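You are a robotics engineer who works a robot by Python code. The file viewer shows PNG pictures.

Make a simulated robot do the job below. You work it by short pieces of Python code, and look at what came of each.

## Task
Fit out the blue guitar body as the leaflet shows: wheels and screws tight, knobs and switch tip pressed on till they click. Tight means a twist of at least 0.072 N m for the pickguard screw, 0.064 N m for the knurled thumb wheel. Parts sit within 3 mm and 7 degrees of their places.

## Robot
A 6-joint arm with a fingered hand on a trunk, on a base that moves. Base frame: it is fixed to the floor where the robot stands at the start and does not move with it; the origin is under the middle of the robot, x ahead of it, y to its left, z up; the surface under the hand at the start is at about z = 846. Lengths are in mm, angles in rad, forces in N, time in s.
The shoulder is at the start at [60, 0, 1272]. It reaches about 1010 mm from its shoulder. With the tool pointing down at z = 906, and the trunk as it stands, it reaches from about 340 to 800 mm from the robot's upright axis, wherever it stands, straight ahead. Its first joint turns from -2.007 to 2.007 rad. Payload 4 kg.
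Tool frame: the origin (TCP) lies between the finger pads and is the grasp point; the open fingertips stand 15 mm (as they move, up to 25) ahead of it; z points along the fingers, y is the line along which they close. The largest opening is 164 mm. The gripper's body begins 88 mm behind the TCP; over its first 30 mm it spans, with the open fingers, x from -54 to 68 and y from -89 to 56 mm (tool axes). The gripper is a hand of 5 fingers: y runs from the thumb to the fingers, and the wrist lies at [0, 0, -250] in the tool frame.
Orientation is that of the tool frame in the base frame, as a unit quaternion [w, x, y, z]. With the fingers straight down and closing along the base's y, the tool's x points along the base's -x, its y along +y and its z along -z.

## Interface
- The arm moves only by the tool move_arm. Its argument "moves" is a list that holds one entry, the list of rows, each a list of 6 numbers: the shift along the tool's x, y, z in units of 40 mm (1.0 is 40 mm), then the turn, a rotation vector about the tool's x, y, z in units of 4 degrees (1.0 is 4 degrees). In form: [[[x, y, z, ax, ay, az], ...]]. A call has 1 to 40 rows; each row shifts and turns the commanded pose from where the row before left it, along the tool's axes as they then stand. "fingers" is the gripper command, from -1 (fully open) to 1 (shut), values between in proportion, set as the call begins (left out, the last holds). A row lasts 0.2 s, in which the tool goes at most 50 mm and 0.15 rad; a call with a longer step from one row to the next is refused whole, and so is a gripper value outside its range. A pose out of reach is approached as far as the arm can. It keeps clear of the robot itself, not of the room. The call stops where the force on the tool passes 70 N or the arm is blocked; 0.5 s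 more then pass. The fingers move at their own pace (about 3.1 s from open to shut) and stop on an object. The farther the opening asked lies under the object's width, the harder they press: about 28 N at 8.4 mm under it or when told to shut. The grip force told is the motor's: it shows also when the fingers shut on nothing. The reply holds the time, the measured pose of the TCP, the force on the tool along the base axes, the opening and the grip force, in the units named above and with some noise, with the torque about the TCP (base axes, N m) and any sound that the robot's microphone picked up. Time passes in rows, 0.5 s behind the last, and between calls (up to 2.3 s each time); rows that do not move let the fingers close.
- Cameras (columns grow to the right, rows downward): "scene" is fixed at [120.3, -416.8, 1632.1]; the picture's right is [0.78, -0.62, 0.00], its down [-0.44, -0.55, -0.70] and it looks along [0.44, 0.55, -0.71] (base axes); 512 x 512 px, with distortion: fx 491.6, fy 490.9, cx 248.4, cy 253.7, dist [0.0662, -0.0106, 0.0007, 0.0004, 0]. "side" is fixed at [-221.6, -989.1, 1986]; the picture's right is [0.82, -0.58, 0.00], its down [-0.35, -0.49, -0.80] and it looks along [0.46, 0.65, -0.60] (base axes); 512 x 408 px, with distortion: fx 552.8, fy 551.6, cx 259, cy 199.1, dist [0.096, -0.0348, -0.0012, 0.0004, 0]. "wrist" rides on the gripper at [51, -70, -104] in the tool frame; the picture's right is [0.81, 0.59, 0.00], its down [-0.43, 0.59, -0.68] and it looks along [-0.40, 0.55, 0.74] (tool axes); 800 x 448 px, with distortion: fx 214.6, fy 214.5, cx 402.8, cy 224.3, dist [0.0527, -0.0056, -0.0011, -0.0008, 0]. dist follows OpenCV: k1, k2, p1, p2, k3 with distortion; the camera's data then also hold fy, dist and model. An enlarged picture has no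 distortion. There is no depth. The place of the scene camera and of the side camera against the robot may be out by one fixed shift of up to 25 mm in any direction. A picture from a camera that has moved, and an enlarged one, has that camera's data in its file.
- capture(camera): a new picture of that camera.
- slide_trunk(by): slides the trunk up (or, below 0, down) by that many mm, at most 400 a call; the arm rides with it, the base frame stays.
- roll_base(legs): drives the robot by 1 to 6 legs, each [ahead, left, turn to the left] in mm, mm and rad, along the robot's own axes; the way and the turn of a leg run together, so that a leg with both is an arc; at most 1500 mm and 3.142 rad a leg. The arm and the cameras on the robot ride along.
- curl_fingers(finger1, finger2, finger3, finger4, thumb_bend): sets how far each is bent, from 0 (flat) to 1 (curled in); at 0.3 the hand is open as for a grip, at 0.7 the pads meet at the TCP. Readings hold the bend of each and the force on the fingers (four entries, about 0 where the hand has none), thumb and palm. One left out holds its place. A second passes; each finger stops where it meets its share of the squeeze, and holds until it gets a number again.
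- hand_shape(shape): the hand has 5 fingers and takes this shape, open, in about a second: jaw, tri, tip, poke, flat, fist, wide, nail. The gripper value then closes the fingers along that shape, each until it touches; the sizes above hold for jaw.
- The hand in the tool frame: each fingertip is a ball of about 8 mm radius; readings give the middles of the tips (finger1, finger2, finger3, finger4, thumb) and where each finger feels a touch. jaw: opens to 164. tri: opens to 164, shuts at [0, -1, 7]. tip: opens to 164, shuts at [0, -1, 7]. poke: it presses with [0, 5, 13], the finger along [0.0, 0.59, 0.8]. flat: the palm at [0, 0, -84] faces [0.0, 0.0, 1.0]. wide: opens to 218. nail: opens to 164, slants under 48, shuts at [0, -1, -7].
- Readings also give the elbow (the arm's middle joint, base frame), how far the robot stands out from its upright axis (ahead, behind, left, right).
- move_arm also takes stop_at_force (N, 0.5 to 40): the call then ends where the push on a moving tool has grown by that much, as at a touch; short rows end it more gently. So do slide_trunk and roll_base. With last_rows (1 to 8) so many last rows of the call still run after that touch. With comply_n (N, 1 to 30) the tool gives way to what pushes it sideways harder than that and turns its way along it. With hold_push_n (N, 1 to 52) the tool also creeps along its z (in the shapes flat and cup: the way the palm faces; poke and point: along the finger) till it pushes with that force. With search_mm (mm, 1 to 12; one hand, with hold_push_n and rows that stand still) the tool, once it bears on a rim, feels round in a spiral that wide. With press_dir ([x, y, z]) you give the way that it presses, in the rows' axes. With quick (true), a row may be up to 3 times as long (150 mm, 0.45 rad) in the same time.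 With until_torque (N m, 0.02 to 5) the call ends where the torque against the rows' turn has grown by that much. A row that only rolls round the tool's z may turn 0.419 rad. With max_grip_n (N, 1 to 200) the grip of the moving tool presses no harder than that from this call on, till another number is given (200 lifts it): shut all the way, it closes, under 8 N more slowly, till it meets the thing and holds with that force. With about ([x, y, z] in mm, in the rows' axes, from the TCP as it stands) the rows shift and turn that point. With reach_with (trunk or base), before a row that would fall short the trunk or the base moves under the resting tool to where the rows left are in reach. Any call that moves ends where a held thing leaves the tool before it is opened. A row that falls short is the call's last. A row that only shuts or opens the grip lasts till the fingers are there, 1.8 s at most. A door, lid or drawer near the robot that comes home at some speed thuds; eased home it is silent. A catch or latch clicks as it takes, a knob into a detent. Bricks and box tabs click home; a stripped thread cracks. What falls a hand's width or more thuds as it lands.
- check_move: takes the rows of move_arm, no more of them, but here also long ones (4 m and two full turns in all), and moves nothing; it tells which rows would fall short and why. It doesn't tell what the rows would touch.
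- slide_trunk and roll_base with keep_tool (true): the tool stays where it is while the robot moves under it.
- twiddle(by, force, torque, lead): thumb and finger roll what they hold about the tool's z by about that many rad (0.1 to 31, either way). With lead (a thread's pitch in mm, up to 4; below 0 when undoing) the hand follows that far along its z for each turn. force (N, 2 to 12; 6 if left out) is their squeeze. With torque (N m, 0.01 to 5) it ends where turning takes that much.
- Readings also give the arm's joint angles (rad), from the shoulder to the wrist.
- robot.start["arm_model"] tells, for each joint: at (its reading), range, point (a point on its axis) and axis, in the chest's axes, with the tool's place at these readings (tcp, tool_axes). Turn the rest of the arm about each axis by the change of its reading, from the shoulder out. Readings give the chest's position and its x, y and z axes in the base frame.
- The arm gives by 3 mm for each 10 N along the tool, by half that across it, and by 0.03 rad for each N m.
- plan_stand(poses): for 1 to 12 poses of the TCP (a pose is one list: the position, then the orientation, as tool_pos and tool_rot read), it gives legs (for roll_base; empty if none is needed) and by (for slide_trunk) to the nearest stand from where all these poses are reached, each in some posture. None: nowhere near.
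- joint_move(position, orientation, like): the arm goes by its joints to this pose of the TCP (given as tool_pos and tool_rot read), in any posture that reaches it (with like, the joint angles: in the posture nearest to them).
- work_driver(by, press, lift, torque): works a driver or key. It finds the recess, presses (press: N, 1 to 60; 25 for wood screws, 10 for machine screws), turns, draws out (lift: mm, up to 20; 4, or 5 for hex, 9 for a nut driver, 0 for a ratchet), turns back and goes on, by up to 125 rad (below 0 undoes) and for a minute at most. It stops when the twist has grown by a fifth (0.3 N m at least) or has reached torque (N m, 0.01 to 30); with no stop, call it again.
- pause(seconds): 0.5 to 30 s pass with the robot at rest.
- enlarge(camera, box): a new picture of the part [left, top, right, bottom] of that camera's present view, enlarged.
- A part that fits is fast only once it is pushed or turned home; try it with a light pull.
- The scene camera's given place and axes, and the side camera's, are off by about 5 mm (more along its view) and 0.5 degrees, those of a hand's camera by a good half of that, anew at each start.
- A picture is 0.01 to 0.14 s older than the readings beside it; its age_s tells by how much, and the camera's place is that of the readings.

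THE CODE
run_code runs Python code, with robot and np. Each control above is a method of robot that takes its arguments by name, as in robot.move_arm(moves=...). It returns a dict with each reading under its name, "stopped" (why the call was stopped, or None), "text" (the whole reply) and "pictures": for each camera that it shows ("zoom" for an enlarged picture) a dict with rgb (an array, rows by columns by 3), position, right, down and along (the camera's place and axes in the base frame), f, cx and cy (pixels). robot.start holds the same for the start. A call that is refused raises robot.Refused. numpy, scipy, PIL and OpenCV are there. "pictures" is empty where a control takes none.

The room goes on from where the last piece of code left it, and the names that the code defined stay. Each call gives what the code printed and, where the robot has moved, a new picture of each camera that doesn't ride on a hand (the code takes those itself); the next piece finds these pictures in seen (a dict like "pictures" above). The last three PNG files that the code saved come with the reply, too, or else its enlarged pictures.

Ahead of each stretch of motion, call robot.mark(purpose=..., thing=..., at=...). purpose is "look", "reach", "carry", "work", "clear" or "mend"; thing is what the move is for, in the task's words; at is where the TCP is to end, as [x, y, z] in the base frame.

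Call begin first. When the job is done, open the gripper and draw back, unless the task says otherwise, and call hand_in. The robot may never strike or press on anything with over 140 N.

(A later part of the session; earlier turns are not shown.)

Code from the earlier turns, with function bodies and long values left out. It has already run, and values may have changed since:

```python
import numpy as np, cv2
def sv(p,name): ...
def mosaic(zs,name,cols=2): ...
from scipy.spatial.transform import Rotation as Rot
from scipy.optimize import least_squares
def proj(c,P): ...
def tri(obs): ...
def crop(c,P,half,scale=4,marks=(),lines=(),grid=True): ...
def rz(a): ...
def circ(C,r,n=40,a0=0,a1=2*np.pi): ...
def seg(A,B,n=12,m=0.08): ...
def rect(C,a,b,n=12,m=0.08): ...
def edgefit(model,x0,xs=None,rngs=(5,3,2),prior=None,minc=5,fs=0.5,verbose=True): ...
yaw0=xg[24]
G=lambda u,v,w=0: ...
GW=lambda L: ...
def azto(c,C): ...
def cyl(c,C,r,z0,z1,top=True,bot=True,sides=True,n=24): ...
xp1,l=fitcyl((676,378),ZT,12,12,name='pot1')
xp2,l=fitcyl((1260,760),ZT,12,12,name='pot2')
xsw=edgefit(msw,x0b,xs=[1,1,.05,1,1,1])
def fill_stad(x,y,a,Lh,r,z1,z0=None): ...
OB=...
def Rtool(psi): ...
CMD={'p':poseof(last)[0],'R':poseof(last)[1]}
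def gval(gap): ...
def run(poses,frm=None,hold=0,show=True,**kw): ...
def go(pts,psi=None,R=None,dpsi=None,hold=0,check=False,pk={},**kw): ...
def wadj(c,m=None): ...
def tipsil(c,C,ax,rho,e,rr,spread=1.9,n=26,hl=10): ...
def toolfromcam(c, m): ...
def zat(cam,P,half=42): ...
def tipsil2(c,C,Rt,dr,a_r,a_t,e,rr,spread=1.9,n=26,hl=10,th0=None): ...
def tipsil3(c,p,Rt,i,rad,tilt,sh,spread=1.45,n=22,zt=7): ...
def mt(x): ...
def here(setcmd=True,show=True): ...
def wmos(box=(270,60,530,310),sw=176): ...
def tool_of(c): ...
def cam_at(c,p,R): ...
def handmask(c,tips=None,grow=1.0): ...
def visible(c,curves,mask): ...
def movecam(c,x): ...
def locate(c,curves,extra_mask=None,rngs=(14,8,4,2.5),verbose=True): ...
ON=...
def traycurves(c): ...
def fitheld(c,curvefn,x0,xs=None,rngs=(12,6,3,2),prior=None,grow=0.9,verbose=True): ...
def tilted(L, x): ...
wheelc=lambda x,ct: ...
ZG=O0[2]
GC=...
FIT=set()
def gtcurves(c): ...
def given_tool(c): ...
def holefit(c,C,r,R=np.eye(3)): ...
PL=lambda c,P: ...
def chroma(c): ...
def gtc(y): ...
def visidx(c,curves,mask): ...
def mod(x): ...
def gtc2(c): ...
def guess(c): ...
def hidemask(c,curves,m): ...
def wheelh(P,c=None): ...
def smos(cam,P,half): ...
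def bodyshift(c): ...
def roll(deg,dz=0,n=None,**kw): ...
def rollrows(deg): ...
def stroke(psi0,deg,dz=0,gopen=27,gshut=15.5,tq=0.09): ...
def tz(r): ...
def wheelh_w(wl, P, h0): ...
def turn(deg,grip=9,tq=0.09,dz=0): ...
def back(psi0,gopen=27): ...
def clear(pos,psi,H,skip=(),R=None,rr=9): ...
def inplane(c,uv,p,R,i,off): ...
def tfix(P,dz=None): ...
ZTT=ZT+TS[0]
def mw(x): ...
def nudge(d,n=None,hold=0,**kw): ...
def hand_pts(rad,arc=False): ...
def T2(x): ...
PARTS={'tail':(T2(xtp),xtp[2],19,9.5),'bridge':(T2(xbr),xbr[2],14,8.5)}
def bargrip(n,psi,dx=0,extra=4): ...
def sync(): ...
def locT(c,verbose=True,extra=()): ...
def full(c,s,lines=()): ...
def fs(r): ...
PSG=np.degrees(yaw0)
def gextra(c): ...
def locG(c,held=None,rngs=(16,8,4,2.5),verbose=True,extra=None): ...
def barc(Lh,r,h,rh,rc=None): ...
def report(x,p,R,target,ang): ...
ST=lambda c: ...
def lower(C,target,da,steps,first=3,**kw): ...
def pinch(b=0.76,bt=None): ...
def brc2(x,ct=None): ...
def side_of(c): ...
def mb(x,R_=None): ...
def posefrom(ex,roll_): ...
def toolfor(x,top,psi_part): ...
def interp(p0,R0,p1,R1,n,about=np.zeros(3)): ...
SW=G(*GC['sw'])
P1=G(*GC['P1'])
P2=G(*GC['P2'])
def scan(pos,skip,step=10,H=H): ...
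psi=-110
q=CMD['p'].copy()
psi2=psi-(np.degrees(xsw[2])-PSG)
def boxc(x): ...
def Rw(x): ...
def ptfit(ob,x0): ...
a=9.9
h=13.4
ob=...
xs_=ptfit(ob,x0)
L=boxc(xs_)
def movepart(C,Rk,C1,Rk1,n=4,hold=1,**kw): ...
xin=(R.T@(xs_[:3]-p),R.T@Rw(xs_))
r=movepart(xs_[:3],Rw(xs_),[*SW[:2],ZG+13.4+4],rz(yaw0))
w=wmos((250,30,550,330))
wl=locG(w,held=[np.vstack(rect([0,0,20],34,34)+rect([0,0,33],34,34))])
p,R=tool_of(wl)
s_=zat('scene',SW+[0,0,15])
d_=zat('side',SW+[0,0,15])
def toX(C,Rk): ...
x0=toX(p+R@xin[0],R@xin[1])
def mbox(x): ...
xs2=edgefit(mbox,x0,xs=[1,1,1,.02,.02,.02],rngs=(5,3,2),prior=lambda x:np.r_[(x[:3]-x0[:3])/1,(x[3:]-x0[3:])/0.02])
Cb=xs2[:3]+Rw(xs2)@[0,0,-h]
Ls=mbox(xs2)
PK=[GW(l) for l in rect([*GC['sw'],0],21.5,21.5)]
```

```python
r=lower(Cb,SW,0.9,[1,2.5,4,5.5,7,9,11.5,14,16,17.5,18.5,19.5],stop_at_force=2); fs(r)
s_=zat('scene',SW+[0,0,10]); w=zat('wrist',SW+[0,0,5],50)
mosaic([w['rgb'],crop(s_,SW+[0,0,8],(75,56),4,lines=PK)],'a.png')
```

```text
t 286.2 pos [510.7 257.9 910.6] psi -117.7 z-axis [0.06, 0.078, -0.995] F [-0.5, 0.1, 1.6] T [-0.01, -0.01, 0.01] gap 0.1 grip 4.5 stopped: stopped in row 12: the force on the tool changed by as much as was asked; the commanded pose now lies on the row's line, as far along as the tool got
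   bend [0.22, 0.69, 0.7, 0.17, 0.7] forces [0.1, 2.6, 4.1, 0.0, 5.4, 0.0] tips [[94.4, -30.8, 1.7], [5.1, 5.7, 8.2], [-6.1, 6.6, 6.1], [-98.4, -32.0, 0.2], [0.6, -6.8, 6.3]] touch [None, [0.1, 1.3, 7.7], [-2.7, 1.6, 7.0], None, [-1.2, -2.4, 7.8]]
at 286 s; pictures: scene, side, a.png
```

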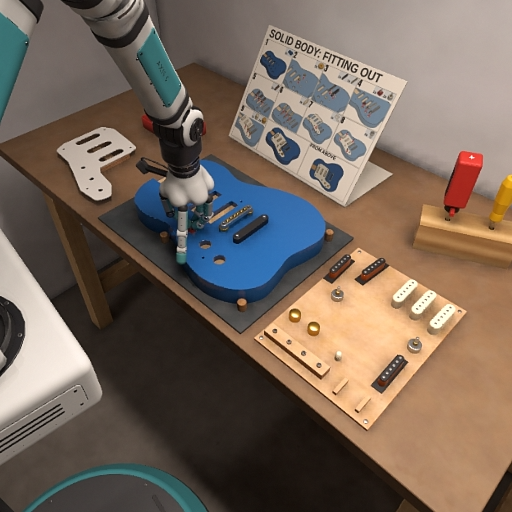

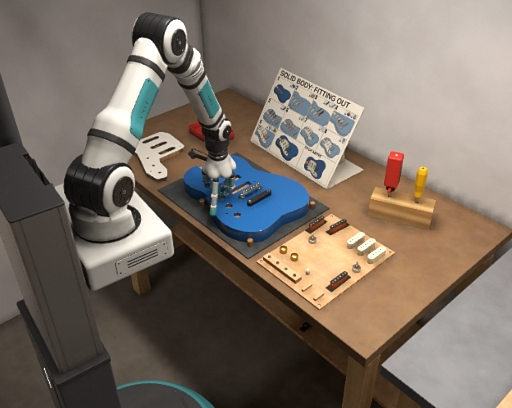

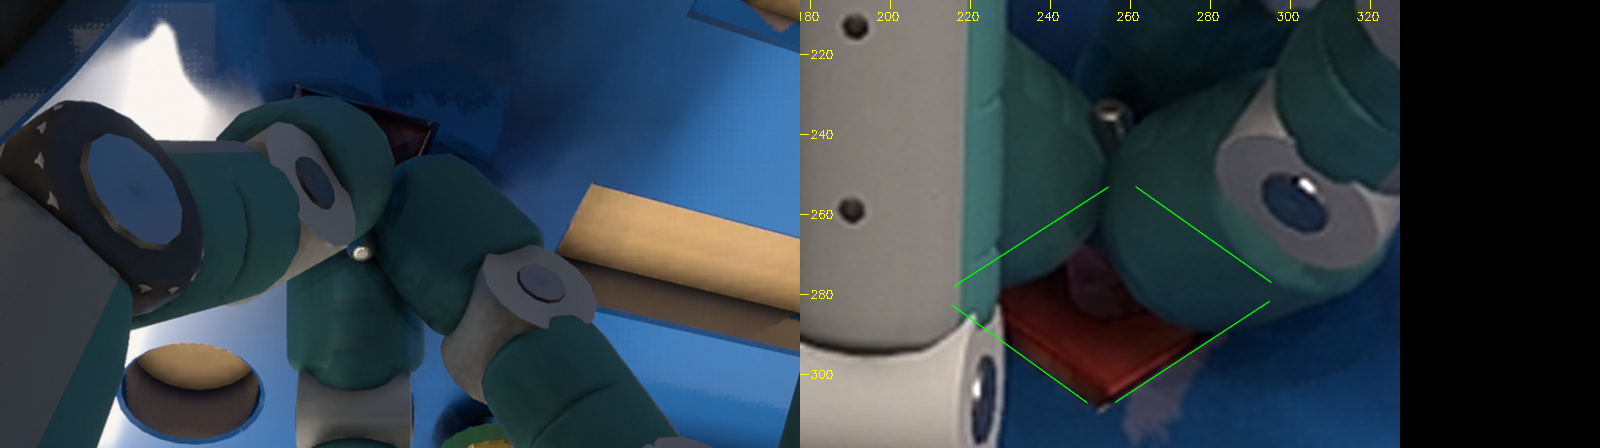

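```python
def release_and_go(thing,gap,nxt,pos,psi,hover,zt=962,lift=42,dpsi=None,gap2=None):
    sync(); robot.mark(purpose='clear',thing=thing,at=list(CMD['p']+[0,0,lift]))
    r=run([],hold=1,fingers=gval(gap),show=False); print('released',r['finger forces'],r['finger_gap'])
    robot.mark(purpose='reach',thing=nxt,at=list(pos)); p=CMD['p']; d=pos[:2]-p[:2]; d/=np.linalg.norm(d)
    return go([[p[0],p[1],max(p[2]+lift,zt-8)],[*(pos[:2]-d*20),zt],[*pos[:2],hover]],psi,dpsi=dpsi,pk=dict(blend=42,turn=(0.1,0.85)),hold=1)
FIT.add('sw'); OB['switchG']=np.vstack([fill_stad(*SW[:2],0,0,4.5,ZG+8,ZG),fill_stad(*SW[:2],0,0,2.5,ZG+20.5,ZG+8)])
c=T2(xp1); psi=-50; pos=np.r_[c,ZTT+26+6.5]-Rtool(psi)@[-0.5,0,0]
r=release_and_go('switch',17,'first pot',pos,psi,908)
w=wmos((250,30,550,330)); wl=locT(w); p,R=tool_of(wl); s_=zat('scene',SW+[0,0,5])
mosaic([full(wl,0.5,wl['V']+cyl(wl,c,3,ZTT+21,ZTT+33,bot=False)),crop(s_,SW+[0,0,5],(67,67),5,lines=cyl(s_,SW,2.25,ZG+8,ZG+20.3,bot=False))],'a.png')
```

```text
released [0.0, 0.0, 0.1, 0.0, 0.0, 0.1] 18.1
t 291.5 pos [641.5 -50.6 901.9] psi -50.2 z-axis [0.004, 0.005, -1.0] F [0.0, -0.2, -0.5] T [-0.01, -0.01, 0.01] gap 18.1 grip 0.1 stopped: None
edgefit n 71 med|r| 0.42 inl 0.77
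located [642.66 -53.48 907.22] psi -49.75 z-axis [0.0037, 0.0041] shift [-0.75 -0.19  0.51] [ 0.02 -0.06  0.3 ] minus reading [ 1.16 -2.88  5.32] minus cmd [-1.09 -1.17 -0.78]
at 291 s; pictures: scene, side, a.png
```

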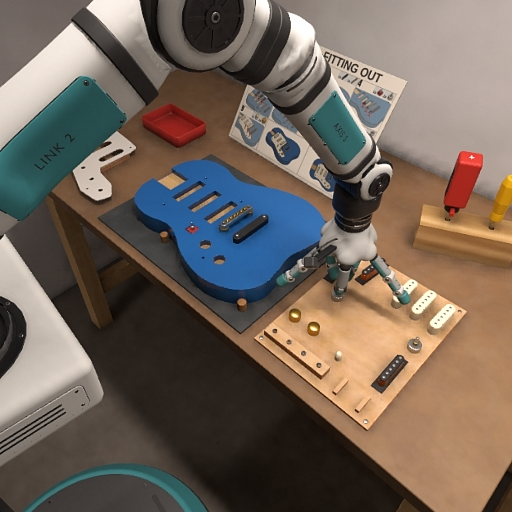

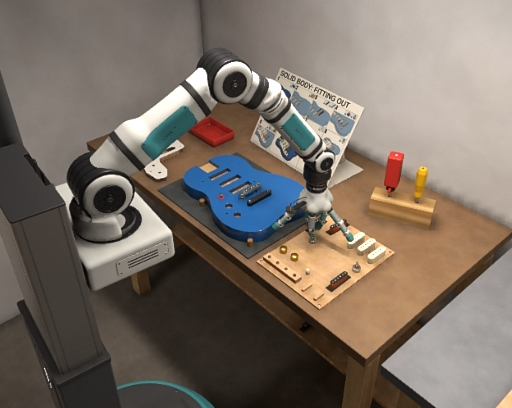

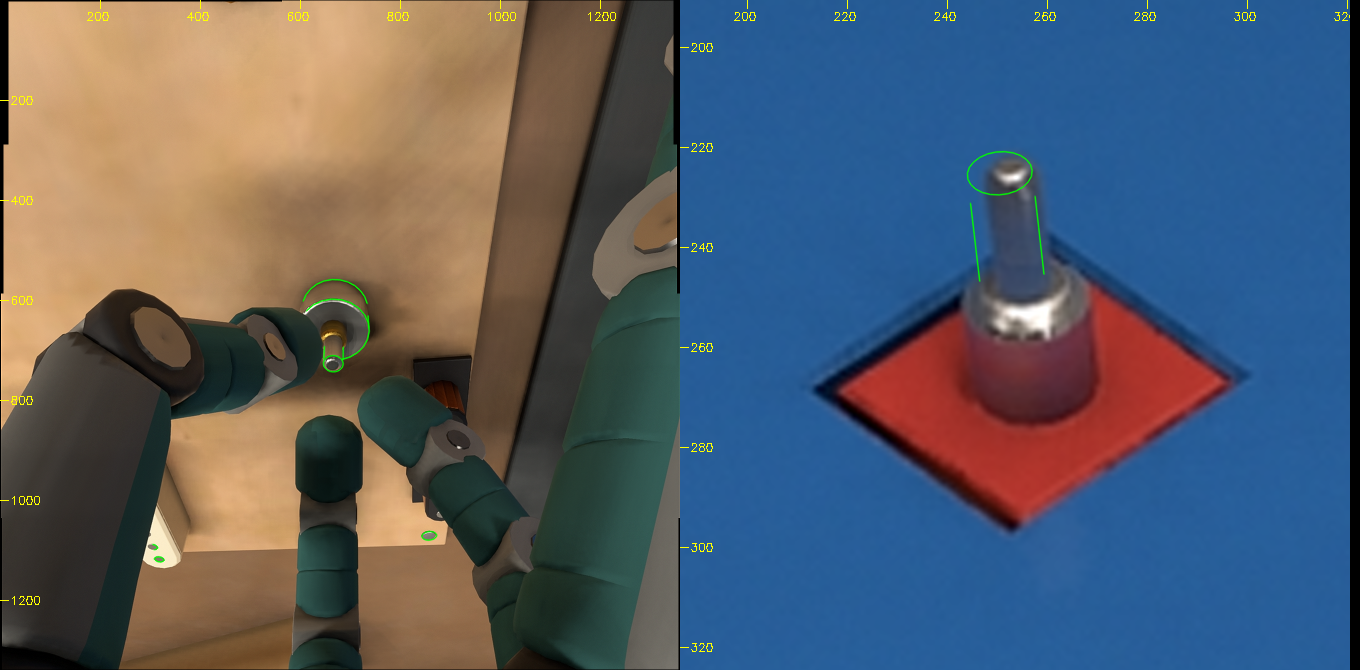

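```python
def rodpick(pos,psi,grip=6):
    CMD['p']=p.copy()
    r=go([pos+[0,0,12],pos],psi,stop_at_force=3,pk=dict(v=10,blend=6,vend=3))
    if r['stopped']: return r
    r=run([],hold=5,fingers=1,max_grip_n=grip); fs(r); return r
POTH=[np.vstack([circ([0,0,19],15),circ([0,0,33],15)])]
def potcarry(name,P,psi2):
    global w,wl,p,R,s_,d_
    robot.mark(purpose='carry',thing=name+' into its pocket',at=[*P[:2],ZG+20])
    q=CMD['p'].copy()
    r=go([[q[0],q[1],966],[P[0]+8,P[1]-60,970],[*P[:2],ZG+39]],psi2,hold=2,pk=dict(blend=40,turn=(0.15,0.85),acc=7,v=36)); fs(r); print(r['mean force'])
    w=wmos((250,30,550,330)); wl=locG(w,held=POTH); p,R=tool_of(wl); s_=zat('scene',P+[0,0,15]); d_=zat('side',P+[0,0,15])
def potc(x,c):
    Rk=Rot.from_rotvec([x[3],x[4],0]).as_matrix(); a=azto(c,x[:3])
    L=[circ([0,0,-13.9],11.7,16,a-1.3,a+1.3),circ([0,0,0],11.7,16,a-1.2,a+1.2)]+[seg(11.75*np.array([np.cos(a+s__),np.sin(a+s__),0]),11.75*np.array([np.cos(a+s__),np.sin(a+s__),0])-[0,0,13.9],6,0.2) for s__ in(-1.57,1.57)]+[circ([0,0,19.1],2.0,14)]
    return [l@Rk.T+x[:3] for l in L]
def potshow(x): 
    mosaic([crop(c,x[:3],hh,sc,lines=potc(x,c)) for c,hh,sc in((wl,150,1.6),(s_,60,4),(d_,48,5))],'a.png',3)
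r=rodpick(pos,psi)
if not r['stopped']:
    ON.discard('pot1'); OB.pop('pot1'); potcarry('first pot',P1,-85)
    x0=np.r_[p+R@[-0.5,0,18.6],0,0]; print(x0); potshow(x0)
```

```text
t 292.8 pos [643.  -49.2 879.9] psi -50.2 z-axis [0.004, 0.005, -1.0] F [0.8, 0.5, -0.9] T [0.0, -0.02, 0.02] gap 18.1 grip 0.0 stopped: None
t 294.7 pos [642.9 -49.2 880.1] psi -50.2 z-axis [0.004, 0.005, -1.0] F [0.4, -0.2, -0.3] T [0.0, 0.0, -0.03] gap 3.2 grip 3.9 stopped: None
   bend [0.16, 0.7, 0.69, 0.17, 0.69] forces [0.0, 1.8, 3.2, 0.0, 3.4, 0.0] tips [[98.8, -33.0, 0.2], [6.4, 5.9, 6.6], [-5.8, 8.1, 7.2], [-96.9, -32.1, 1.3], [0.4, -9.8, 6.3]] touch [None, [-0.6, 2.4, 6.2], [-4.3, 2.9, 7.3], None, [-1.8, -4.5, 5.9]]
t 298.6 pos [505.3 203.5 928.8] psi -85.1 z-axis [0.0, 0.0, -1.0] F [0.3, 0.5, -0.8] T [-0.02, -0.04, 0.01] gap 3.2 grip 5.3 stopped: None
   bend [0.23, 0.7, 0.69, 0.24, 0.69] forces [0.0, 1.2, 4.6, 0.0, 4.8, 0.1] tips [[93.5, -31.7, 3.1], [5.1, 5.8, 7.8], [-5.5, 7.1, 5.4], [-93.5, -30.3, 3.1], [0.4, -9.8, 6.3]] touch [None, [0.0, 2.5, 6.9], [-3.5, 1.5, 6.2], None, [-2.7, -4.3, 6.2]]
[-0.11, -0.31, -0.26]
edgefit n 38 med|r| 0.25 inl 0.79
located [507.67 200.04 932.23] psi -84.58 z-axis [-0.001, -0.0007] shift [ 0.12 -0.71 -0.49] [-0.01  0.01  0.41] minus reading [ 2.37 -3.46  3.43] minus cmd [ 1.42  1.57 -0.54]
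[507.7  199.53 913.63   0.     0.  ]
at 299 s; pictures: scene, side, a.png
```

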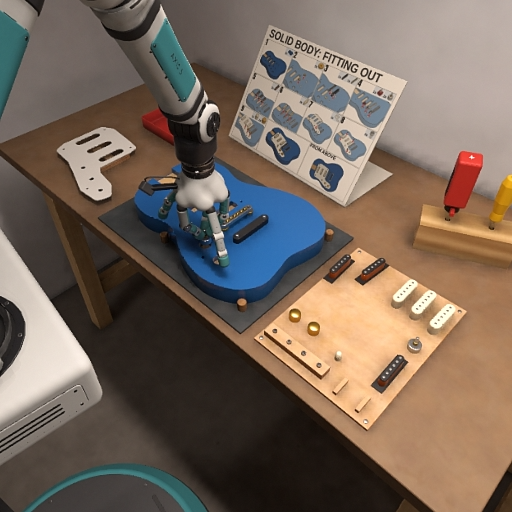

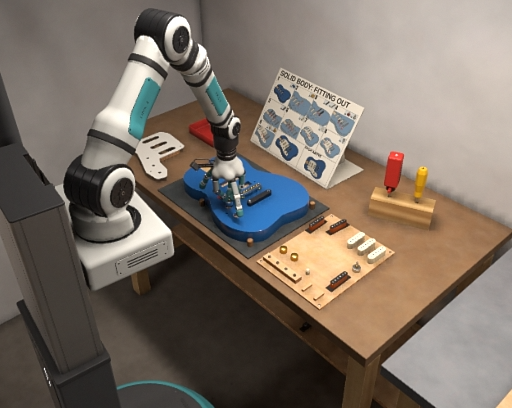

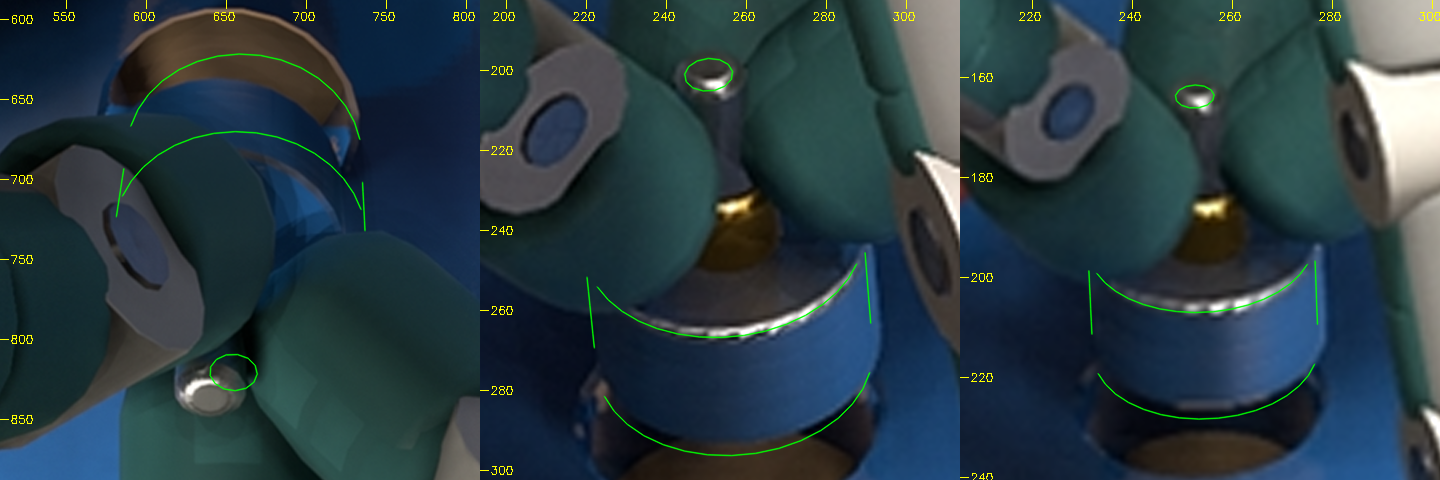

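```python
def potc2(x,c):
    Rk=Rot.from_rotvec([x[3],x[4],0]).as_matrix(); a=azto(c,x[:3]); r_,h_=x[5],x[6]; e=lambda t:r_*np.array([np.cos(t),np.sin(t),0])
    if c is wl: L=[circ([0,0,-h_],r_,16,a-0.9,a+0.6),circ([0,0,0],r_-0.3,10,a-1.0,a-0.1),circ([0,0,19.1],2.1,14)]
    else: L=[circ([0,0,-h_],r_,16,a-1.1,a+1.3),circ([0,0,-0.6],r_,16,a-0.6,a+1.2),seg(e(a+1.57),e(a+1.57)-[0,0,h_],6,0.2),seg(e(a-1.57)-[0,0,6],e(a-1.57)-[0,0,h_],5,0.2),circ([0,0,19.1],2.1,14)]
    return [l@Rk.T+x[:3] for l in L]
def potfit(tops,P):
    T=tri(list(zip((wl,s_,d_),tops))); print('shaft top',T,[np.round(proj(c,T)-u,1) for c,u in zip((wl,s_,d_),tops)])
    def pr(x):
        t=x[:3]+Rot.from_rotvec([x[3],x[4],0]).apply([0,0,19.1]); return np.r_[(t-T)/0.2,(x[5]-11.9)/0.1,(x[6]-12.6)/0.3]
    x=edgefit(lambda x:[(c,l) for c in(wl,s_,d_) for l in potc2(x,c)],np.r_[T-[0,0,19.1],0,0,11.9,12.6],xs=[1,1,1,.02,.02,1,1],rngs=(10,6,3,2),prior=pr,fs=1)
    Rk=Rot.from_rotvec([x[3],x[4],0]).as_matrix(); Cb=x[:3]+Rk@[0,0,-x[6]]; print('top',x[:3],'tilt',np.degrees(x[3:5]),x[5:],'bottom',Cb,'target',P)
    mosaic([crop(c,x[:3],hh,sc,lines=potc2(x,c)+[circ(P,12.7)]) for c,hh,sc in((wl,150,1.6),(s_,60,4),(d_,48,5))],'a.png',3); return x,Rk,Cb
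xq,Rk,Cb=potfit([(641,831),(250.8,201.3),(252.9,164.3)],P1)
```

```text
shaft top [506.93 197.81 934.23] [array([-0.9, -2.3]), array([0.7, 0.3]), array([ 0. , -0.7])]
edgefit n 147 med|r| 0.49 inl 0.76
top [507.17 197.63 915.57] tilt [-2.76 -0.64] [11.82 12.35] bottom [507.31 197.04 903.23] target [506.25 198.47 893.77]
at 299 s; pictures: a.png
```

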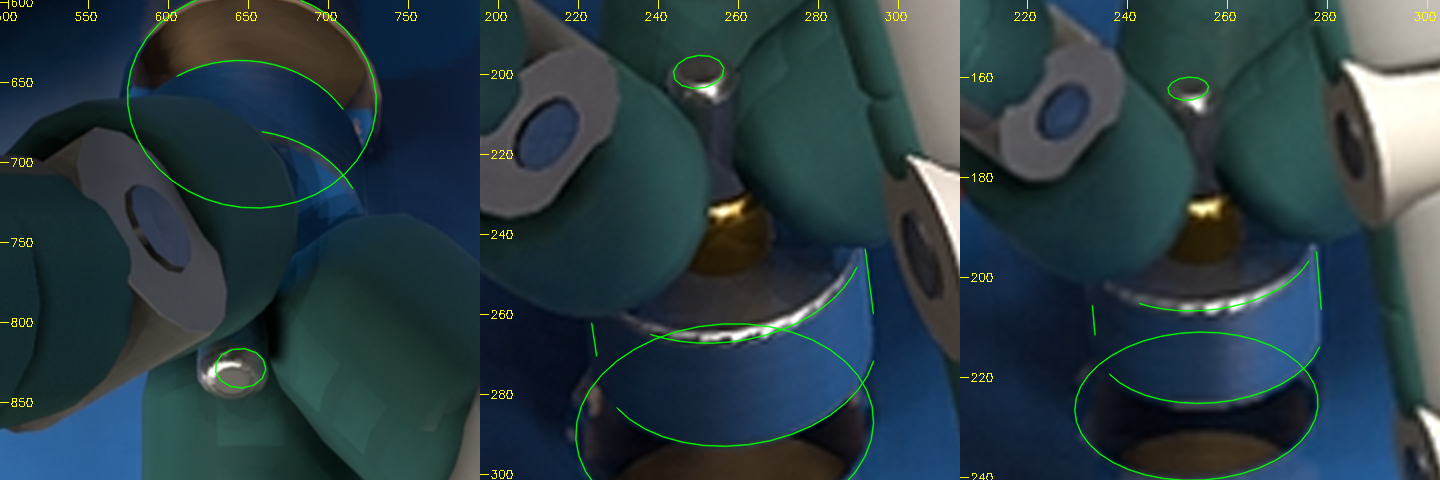

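```python
def lower2(C,Rk,target,steps,f=0.7,da=0,**kw):
    """as lower, but also takes out the share f of the part's tilt, turning about C"""
    z=Rk[:,2]*np.sign(Rk[2,2]); D=rz(np.radians(da))@Rot.from_rotvec(np.cross(z,[0,0,1])*f).as_matrix()
    CMD['p'],CMD['R']=p.copy(),R.copy(); q=np.r_[target[:2],C[2]]+D@(p-C)
    return run([(q-[0,0,d],D@R) for d in steps],**kw)
r=lower2(Cb,Rk,P1,[2,4.5,6.5,8,9.5,11,13,15.5,18,20,21.5,22.5,23.5,24.5],stop_at_force=2); fs(r)
s_=zat('scene',P1+[0,0,10]); w=zat('wrist',P1+[0,0,5],50)
mosaic([w['rgb'],crop(s_,P1+[0,0,8],(75,56),4,lines=[circ(P1,12.7)])],'a.png')
```

```text
t 301.8 pos [504.4 204.1 906.7] psi -85.1 z-axis [-0.006, 0.035, -0.999] F [-0.6, 0.3, 0.9] T [-0.01, 0.02, 0.03] gap 1.5 grip 5.9 stopped: stopped in row 14: the force on the tool changed by as much as was asked; the commanded pose now lies on the row's line, as far along as the tool got
   bend [0.27, 0.7, 0.69, 0.27, 0.69] forces [0.0, 1.6, 5.3, 0.0, 5.6, 0.0] tips [[89.4, -29.4, 4.6], [5.1, 5.8, 7.8], [-5.9, 6.5, 7.8], [-89.2, -28.5, 5.8], [0.4, -9.8, 6.3]] touch [None, [-0.3, 3.0, 7.2], [-4.0, 2.2, 7.2], None, [-1.7, -2.7, 6.0]]
at 302 s; pictures: scene, side, a.png
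```

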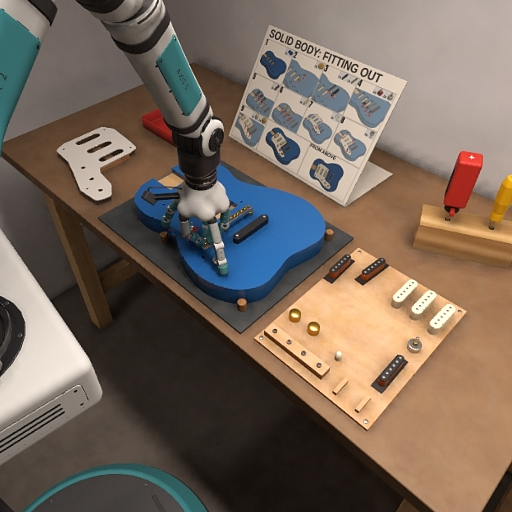

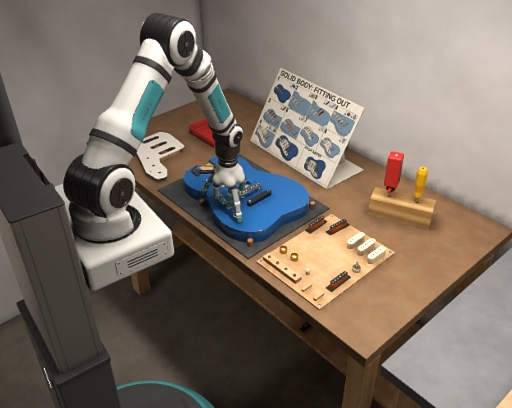

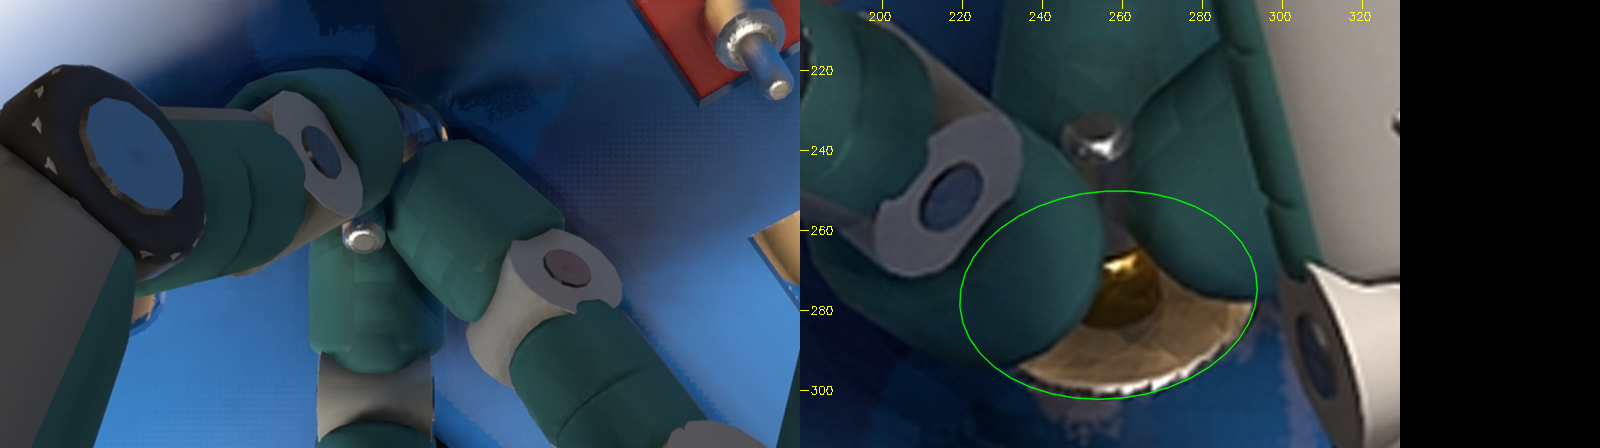

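```python
FIT.add('P1'); OB['pot1G']=np.vstack([fill_stad(*P1[:2],0,0,4.5,ZG+7,ZG),fill_stad(*P1[:2],0,0,3,ZG+20,ZG+8)])
c=T2(xp2); psi=-85; pos=np.r_[c,ZTT+26+6.5]-Rtool(psi)@[-0.7,-0.5,0]
r=release_and_go('first pot',18,'second pot',pos,psi,908)
w=wmos((250,30,550,330)); wl=locT(w); p,R=tool_of(wl); s1=zat('scene',P1+[0,0,5])
mosaic([full(wl,0.4,wl['V']+cyl(wl,c,3,ZTT+21,ZTT+33,bot=False)),crop(s1,P1+[0,0,5],(54,54),5,lines=cyl(s1,P1,3,ZG+8,ZG+19.5,bot=False))],'b.png')
if np.linalg.norm(p-CMD['p'])<4:
    r=rodpick(pos,psi)
    if not r['stopped']:
        ON.discard('pot2'); OB.pop('pot2'); potcarry('second pot',P2,-85)
        x0=np.r_[p+R@[-1,-0.5,18.],0,0]; print(x0); potshow(x0)
```

```text
released [0.1, 0.1, 0.1, 0.0, 0.0, 0.1] 17.4
t 307.6 pos [ 663.7 -215.6  904.3] psi -84.8 z-axis [-0.007, 0.001, -1.0] F [0.4, 0.5, 0.4] T [0.0, -0.01, 0.01] gap 17.4 grip 0.1 stopped: None
edgefit n 147 med|r| 0.75 inl 0.61
located [ 666.11 -220.15  908.25] psi -84.84 z-axis [-0.0057, 0.0027] shift [ 0.39 -1.34  0.32] [ 0.04 -0.07 -0.11] minus reading [ 2.41 -4.55  3.95] minus cmd [-0.34 -0.74  0.25]
t 309.0 pos [ 664.5 -216.4  878.7] psi -84.8 z-axis [-0.007, 0.004, -1.0] F [0.7, -0.6, 0.2] T [-0.01, 0.0, -0.02] gap 17.4 grip 0.1 stopped: None
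t 310.9 pos [ 664.  -216.4  878.7] psi -84.8 z-axis [-0.007, 0.001, -1.0] F [-1.2, -1.0, 0.5] T [-0.03, 0.01, 0.03] gap 2.3 grip 5.9 stopped: None
   bend [0.19, 0.7, 0.7, 0.21, 0.69] forces [0.0, 3.2, 3.5, 0.0, 6.0, 0.0] tips [[96.0, -32.4, 1.8], [5.1, 7.4, 6.7], [-4.9, 7.2, 7.3], [-94.8, -30.9, 3.7], [0.1, -8.7, 6.6]] touch [None, [2.2, 1.7, 7.2], [-2.1, 2.1, 7.4], None, [-0.4, -3.5, 6.4]]
t 315.6 pos [501.5 147.3 928.3] psi -84.7 z-axis [-0.007, 0.001, -1.0] F [0.0, -0.7, -0.2] T [-0.03, 0.0, -0.02] gap 1.4 grip 5.8 stopped: None
   bend [0.18, 0.7, 0.69, 0.22, 0.69] forces [0.2, 3.1, 3.6, 0.1, 5.7, 0.0] tips [[99.3, -31.7, 0.7], [4.7, 6.0, 6.9], [-5.4, 6.6, 6.7], [-94.2, -31.0, 3.3], [0.1, -8.7, 6.6]] touch [None, [1.6, 2.3, 6.7], [-1.9, 1.2, 7.9], None, [1.0, -4.4, 7.1]]
[0.14, 0.01, -0.51]
edgefit n 29 med|r| 0.89 inl 0.55
located [503.44 145.37 932.91] psi -84.51 z-axis [-0.0063, 0.0009] shift [0.31 0.72 0.34] [-0.  -0.   0.2] minus reading [ 1.94 -1.93  4.61] minus cmd [0.84 0.74 0.14]
[502.92 144.35 914.92   0.     0.  ]
at 316 s; pictures: scene, side, b.png, a.png
```

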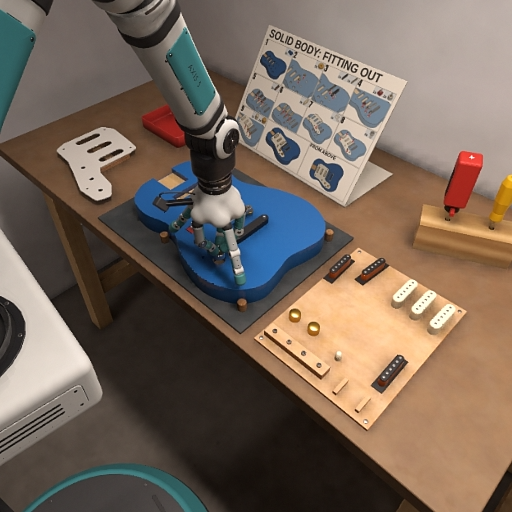

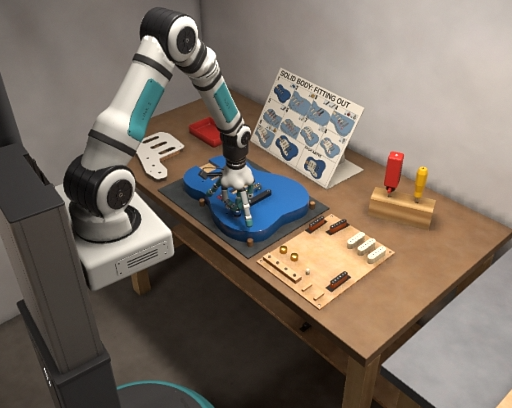

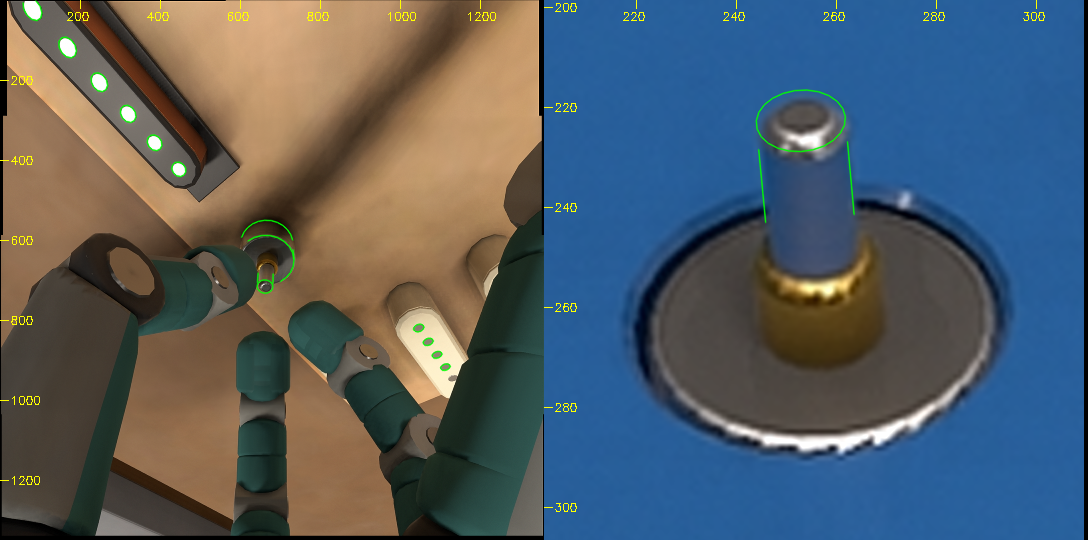

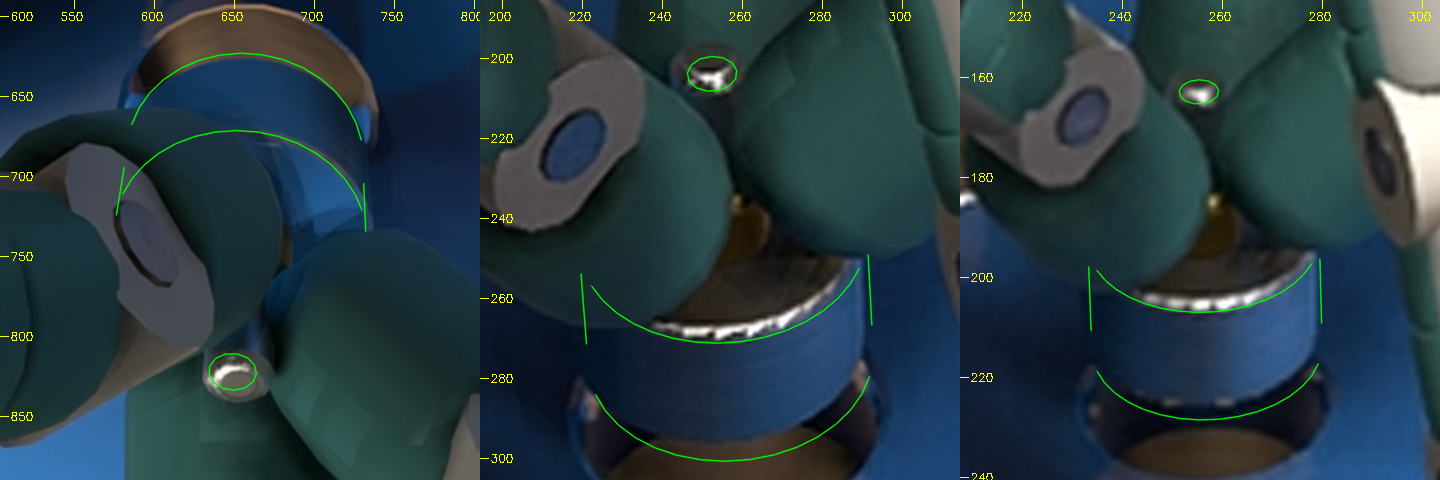

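```python
xq,Rk,Cb=potfit([(652,827),(251.3,201.5),(254.6,161.3)],P2)
```

```text
shaft top [502.9  144.75 934.94] [array([-0.9, -1.8]), array([ 0.3, -0.2]), array([ 0.2, -0.3])]
edgefit n 145 med|r| 0.50 inl 0.83
top [502.66 144.86 916.54] tilt [-0.15  1.28] [11.86 13.2 ] bottom [502.36 144.83 903.34] target [502.6  144.63 893.77]
at 316 s; pictures: a.png
```

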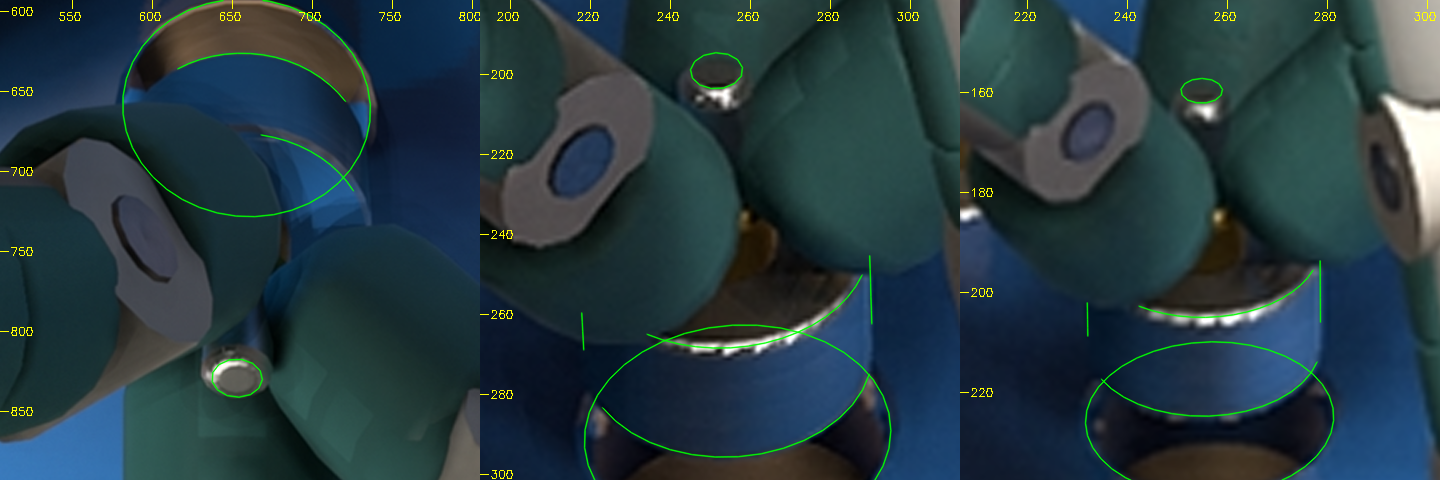

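```python
r=lower2(Cb,Rk,P2,[2,4.5,6.5,8,9.5,11,13,15.5,18,20,21.5,22.5,23.5,24.5],f=0.3,stop_at_force=2); fs(r)
FIT.add('P2'); OB['pot2G']=np.vstack([fill_stad(*P2[:2],0,0,4.5,ZG+7,ZG),fill_stad(*P2[:2],0,0,3,ZG+20,ZG+8)])
PKT={'b':G(0,0),'m':G(*GC['m']),'n':G(*GC['n'])}
for i in(1,2,3):
    n='pick%d'%i; c,a,wd,h=PARTS[n]; PARTS[n]=(c,a,13.6,17.5); psi=np.degrees(a)-180; pos,rho=bargrip(n,psi,0,4); print(n,psi,pos,rho,clear(pos,psi,hand_pts(rho,True),[n]))
for n,P in PKT.items(): print(n,clear(P+[0,0,14.5]+Rtool(-173)@[0,1.6,0],-173,hand_pts(20,True),['body']))
s_=zat('scene',P2+[0,0,10]); sv(crop(s_,P2+[0,0,8],(75,56),4,lines=[circ(P2,12.7)]),'a.png')
```

```text
t 318.9 pos [501.7 148.2 907.5] psi -84.7 z-axis [0.008, 0.0, -1.0] F [-0.5, -1.6, 0.8] T [0.01, 0.01, 0.01] gap 1.4 grip 5.9 stopped: stopped in row 14: the force on the tool changed by as much as was asked; the commanded pose now lies on the row's line, as far along as the tool got
   bend [0.18, 0.7, 0.7, 0.22, 0.69] forces [0.0, 3.2, 3.9, 0.0, 6.3, 0.0] tips [[99.3, -31.7, 0.7], [6.1, 5.7, 7.7], [-5.7, 6.6, 7.7], [-94.2, -31.0, 3.3], [-0.1, -9.7, 5.9]] touch [None, [2.0, 1.2, 6.9], [-1.8, 1.0, 7.5], None, [0.2, -3.2, 7.4]]
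pick1 -170.85190514676472 [702.28  -4.98 875.2 ] 20.362631288004422 [(9.5, 'body'), (28.4, 'body')]
pick2 -179.40824890658394 [748.79 -52.37 875.2 ] 20.362631288004422 [(15.0, 'pick1'), (6.8, 'pick1')]
pick3 -172.51634662331819 [ 591.85 -229.2   875.2 ] 20.362631288004422 [(45.6, 'restA'), (10.3, 'restB')]
b [(2.2, 'bridgeG'), (10.4, 'switchG')]
m [(50.0, 'switchG'), (37.3, 'd3')]
n [(99, ''), (99, '')]
at 319 s; pictures: scene, side, a.png
```

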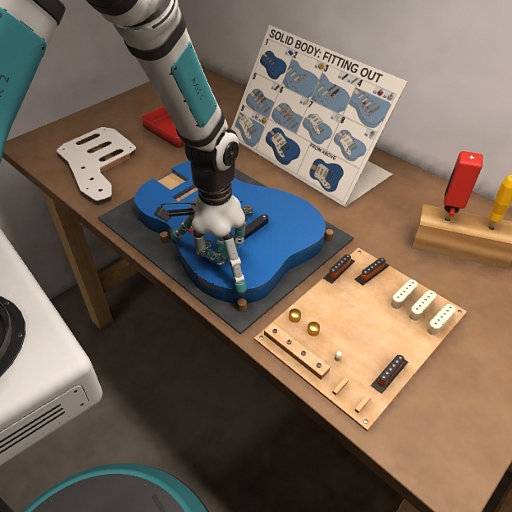

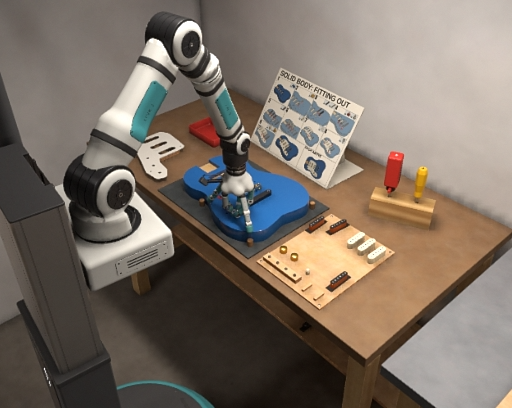

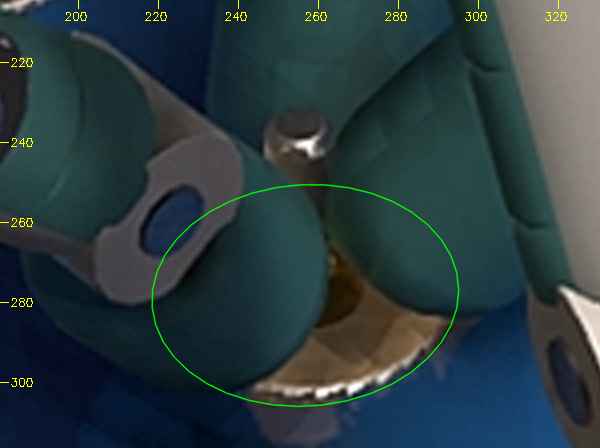

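```python
n='pick1'; psi=np.degrees(PARTS[n][1])-180; pos,rho=bargrip(n,psi,0,4); pos[2]+=0.5
r=release_and_go('second pot',25,'first pickup',pos,psi,908)
w=wmos((250,30,550,330)); wl=locT(w); p,R=tool_of(wl); sv(full(wl,0.5,wl['V']),'b.png')
def barpick(pos,psi,grip=8,gap=None):
    CMD['p']=p.copy(); kw={} if gap is None else dict(fingers=gval(gap))
    r=go([pos+[0,0,20],pos],psi,stop_at_force=3,pk=dict(v=11,blend=7,vend=3),**kw)
    if r['stopped']: return r
    r=run([],hold=5,fingers=1,max_grip_n=grip); fs(r); return r
if np.linalg.norm(p-CMD['p'])<4:
    r=barpick(pos,psi)
    w=wmos((290,80,510,310)); sv(full(w,0.6),'a.png')
```

```text
released [0.0, 0.1, 0.0, 0.0, 0.1, 0.0] 24.3
t 324.3 pos [699.2  -3.1 903.6] psi -171.1 z-axis [-0.006, 0.002, -1.0] F [-0.1, 0.4, -0.8] T [0.02, 0.0, -0.01] gap 24.3 grip 0.0 stopped: None
edgefit n 162 med|r| 0.98 inl 0.50
located [701.43  -7.85 906.16] psi -170.99 z-axis [-0.0058, 0.0025] shift [ 0.37 -0.77 -1.38] [ 0.06 -0.05  0.05] minus reading [ 2.23 -4.75  2.56] minus cmd [-0.84 -2.87 -1.84]
t 325.9 pos [699.6  -1.4 870.9] psi -171.1 z-axis [-0.006, -0.0, -1.0] F [-0.6, -0.2, -0.2] T [-0.04, 0.01, -0.02] gap 24.3 grip 0.1 stopped: None
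t 327.9 pos [699.4  -1.4 870.8] psi -171.1 z-axis [-0.006, -0.0, -1.0] F [-0.2, -0.5, 0.5] T [0.04, 0.02, -0.03] gap 13.4 grip 8.1 stopped: None
   bend [0.17, 0.67, 0.67, 0.25, 0.67] forces [0.1, 3.8, 4.4, 0.0, 7.8, 0.1] tips [[99.6, -31.6, -0.1], [8.4, 12.0, 6.0], [-8.9, 11.9, 5.8], [-91.9, -29.7, 4.4], [-0.1, -14.1, 7.3]] touch [None, [8.2, 5.9, 5.0], [-7.2, 5.4, 6.9], None, [-0.2, -8.7, 6.9]]
at 328 s; pictures: scene, side, b.png, a.png
```

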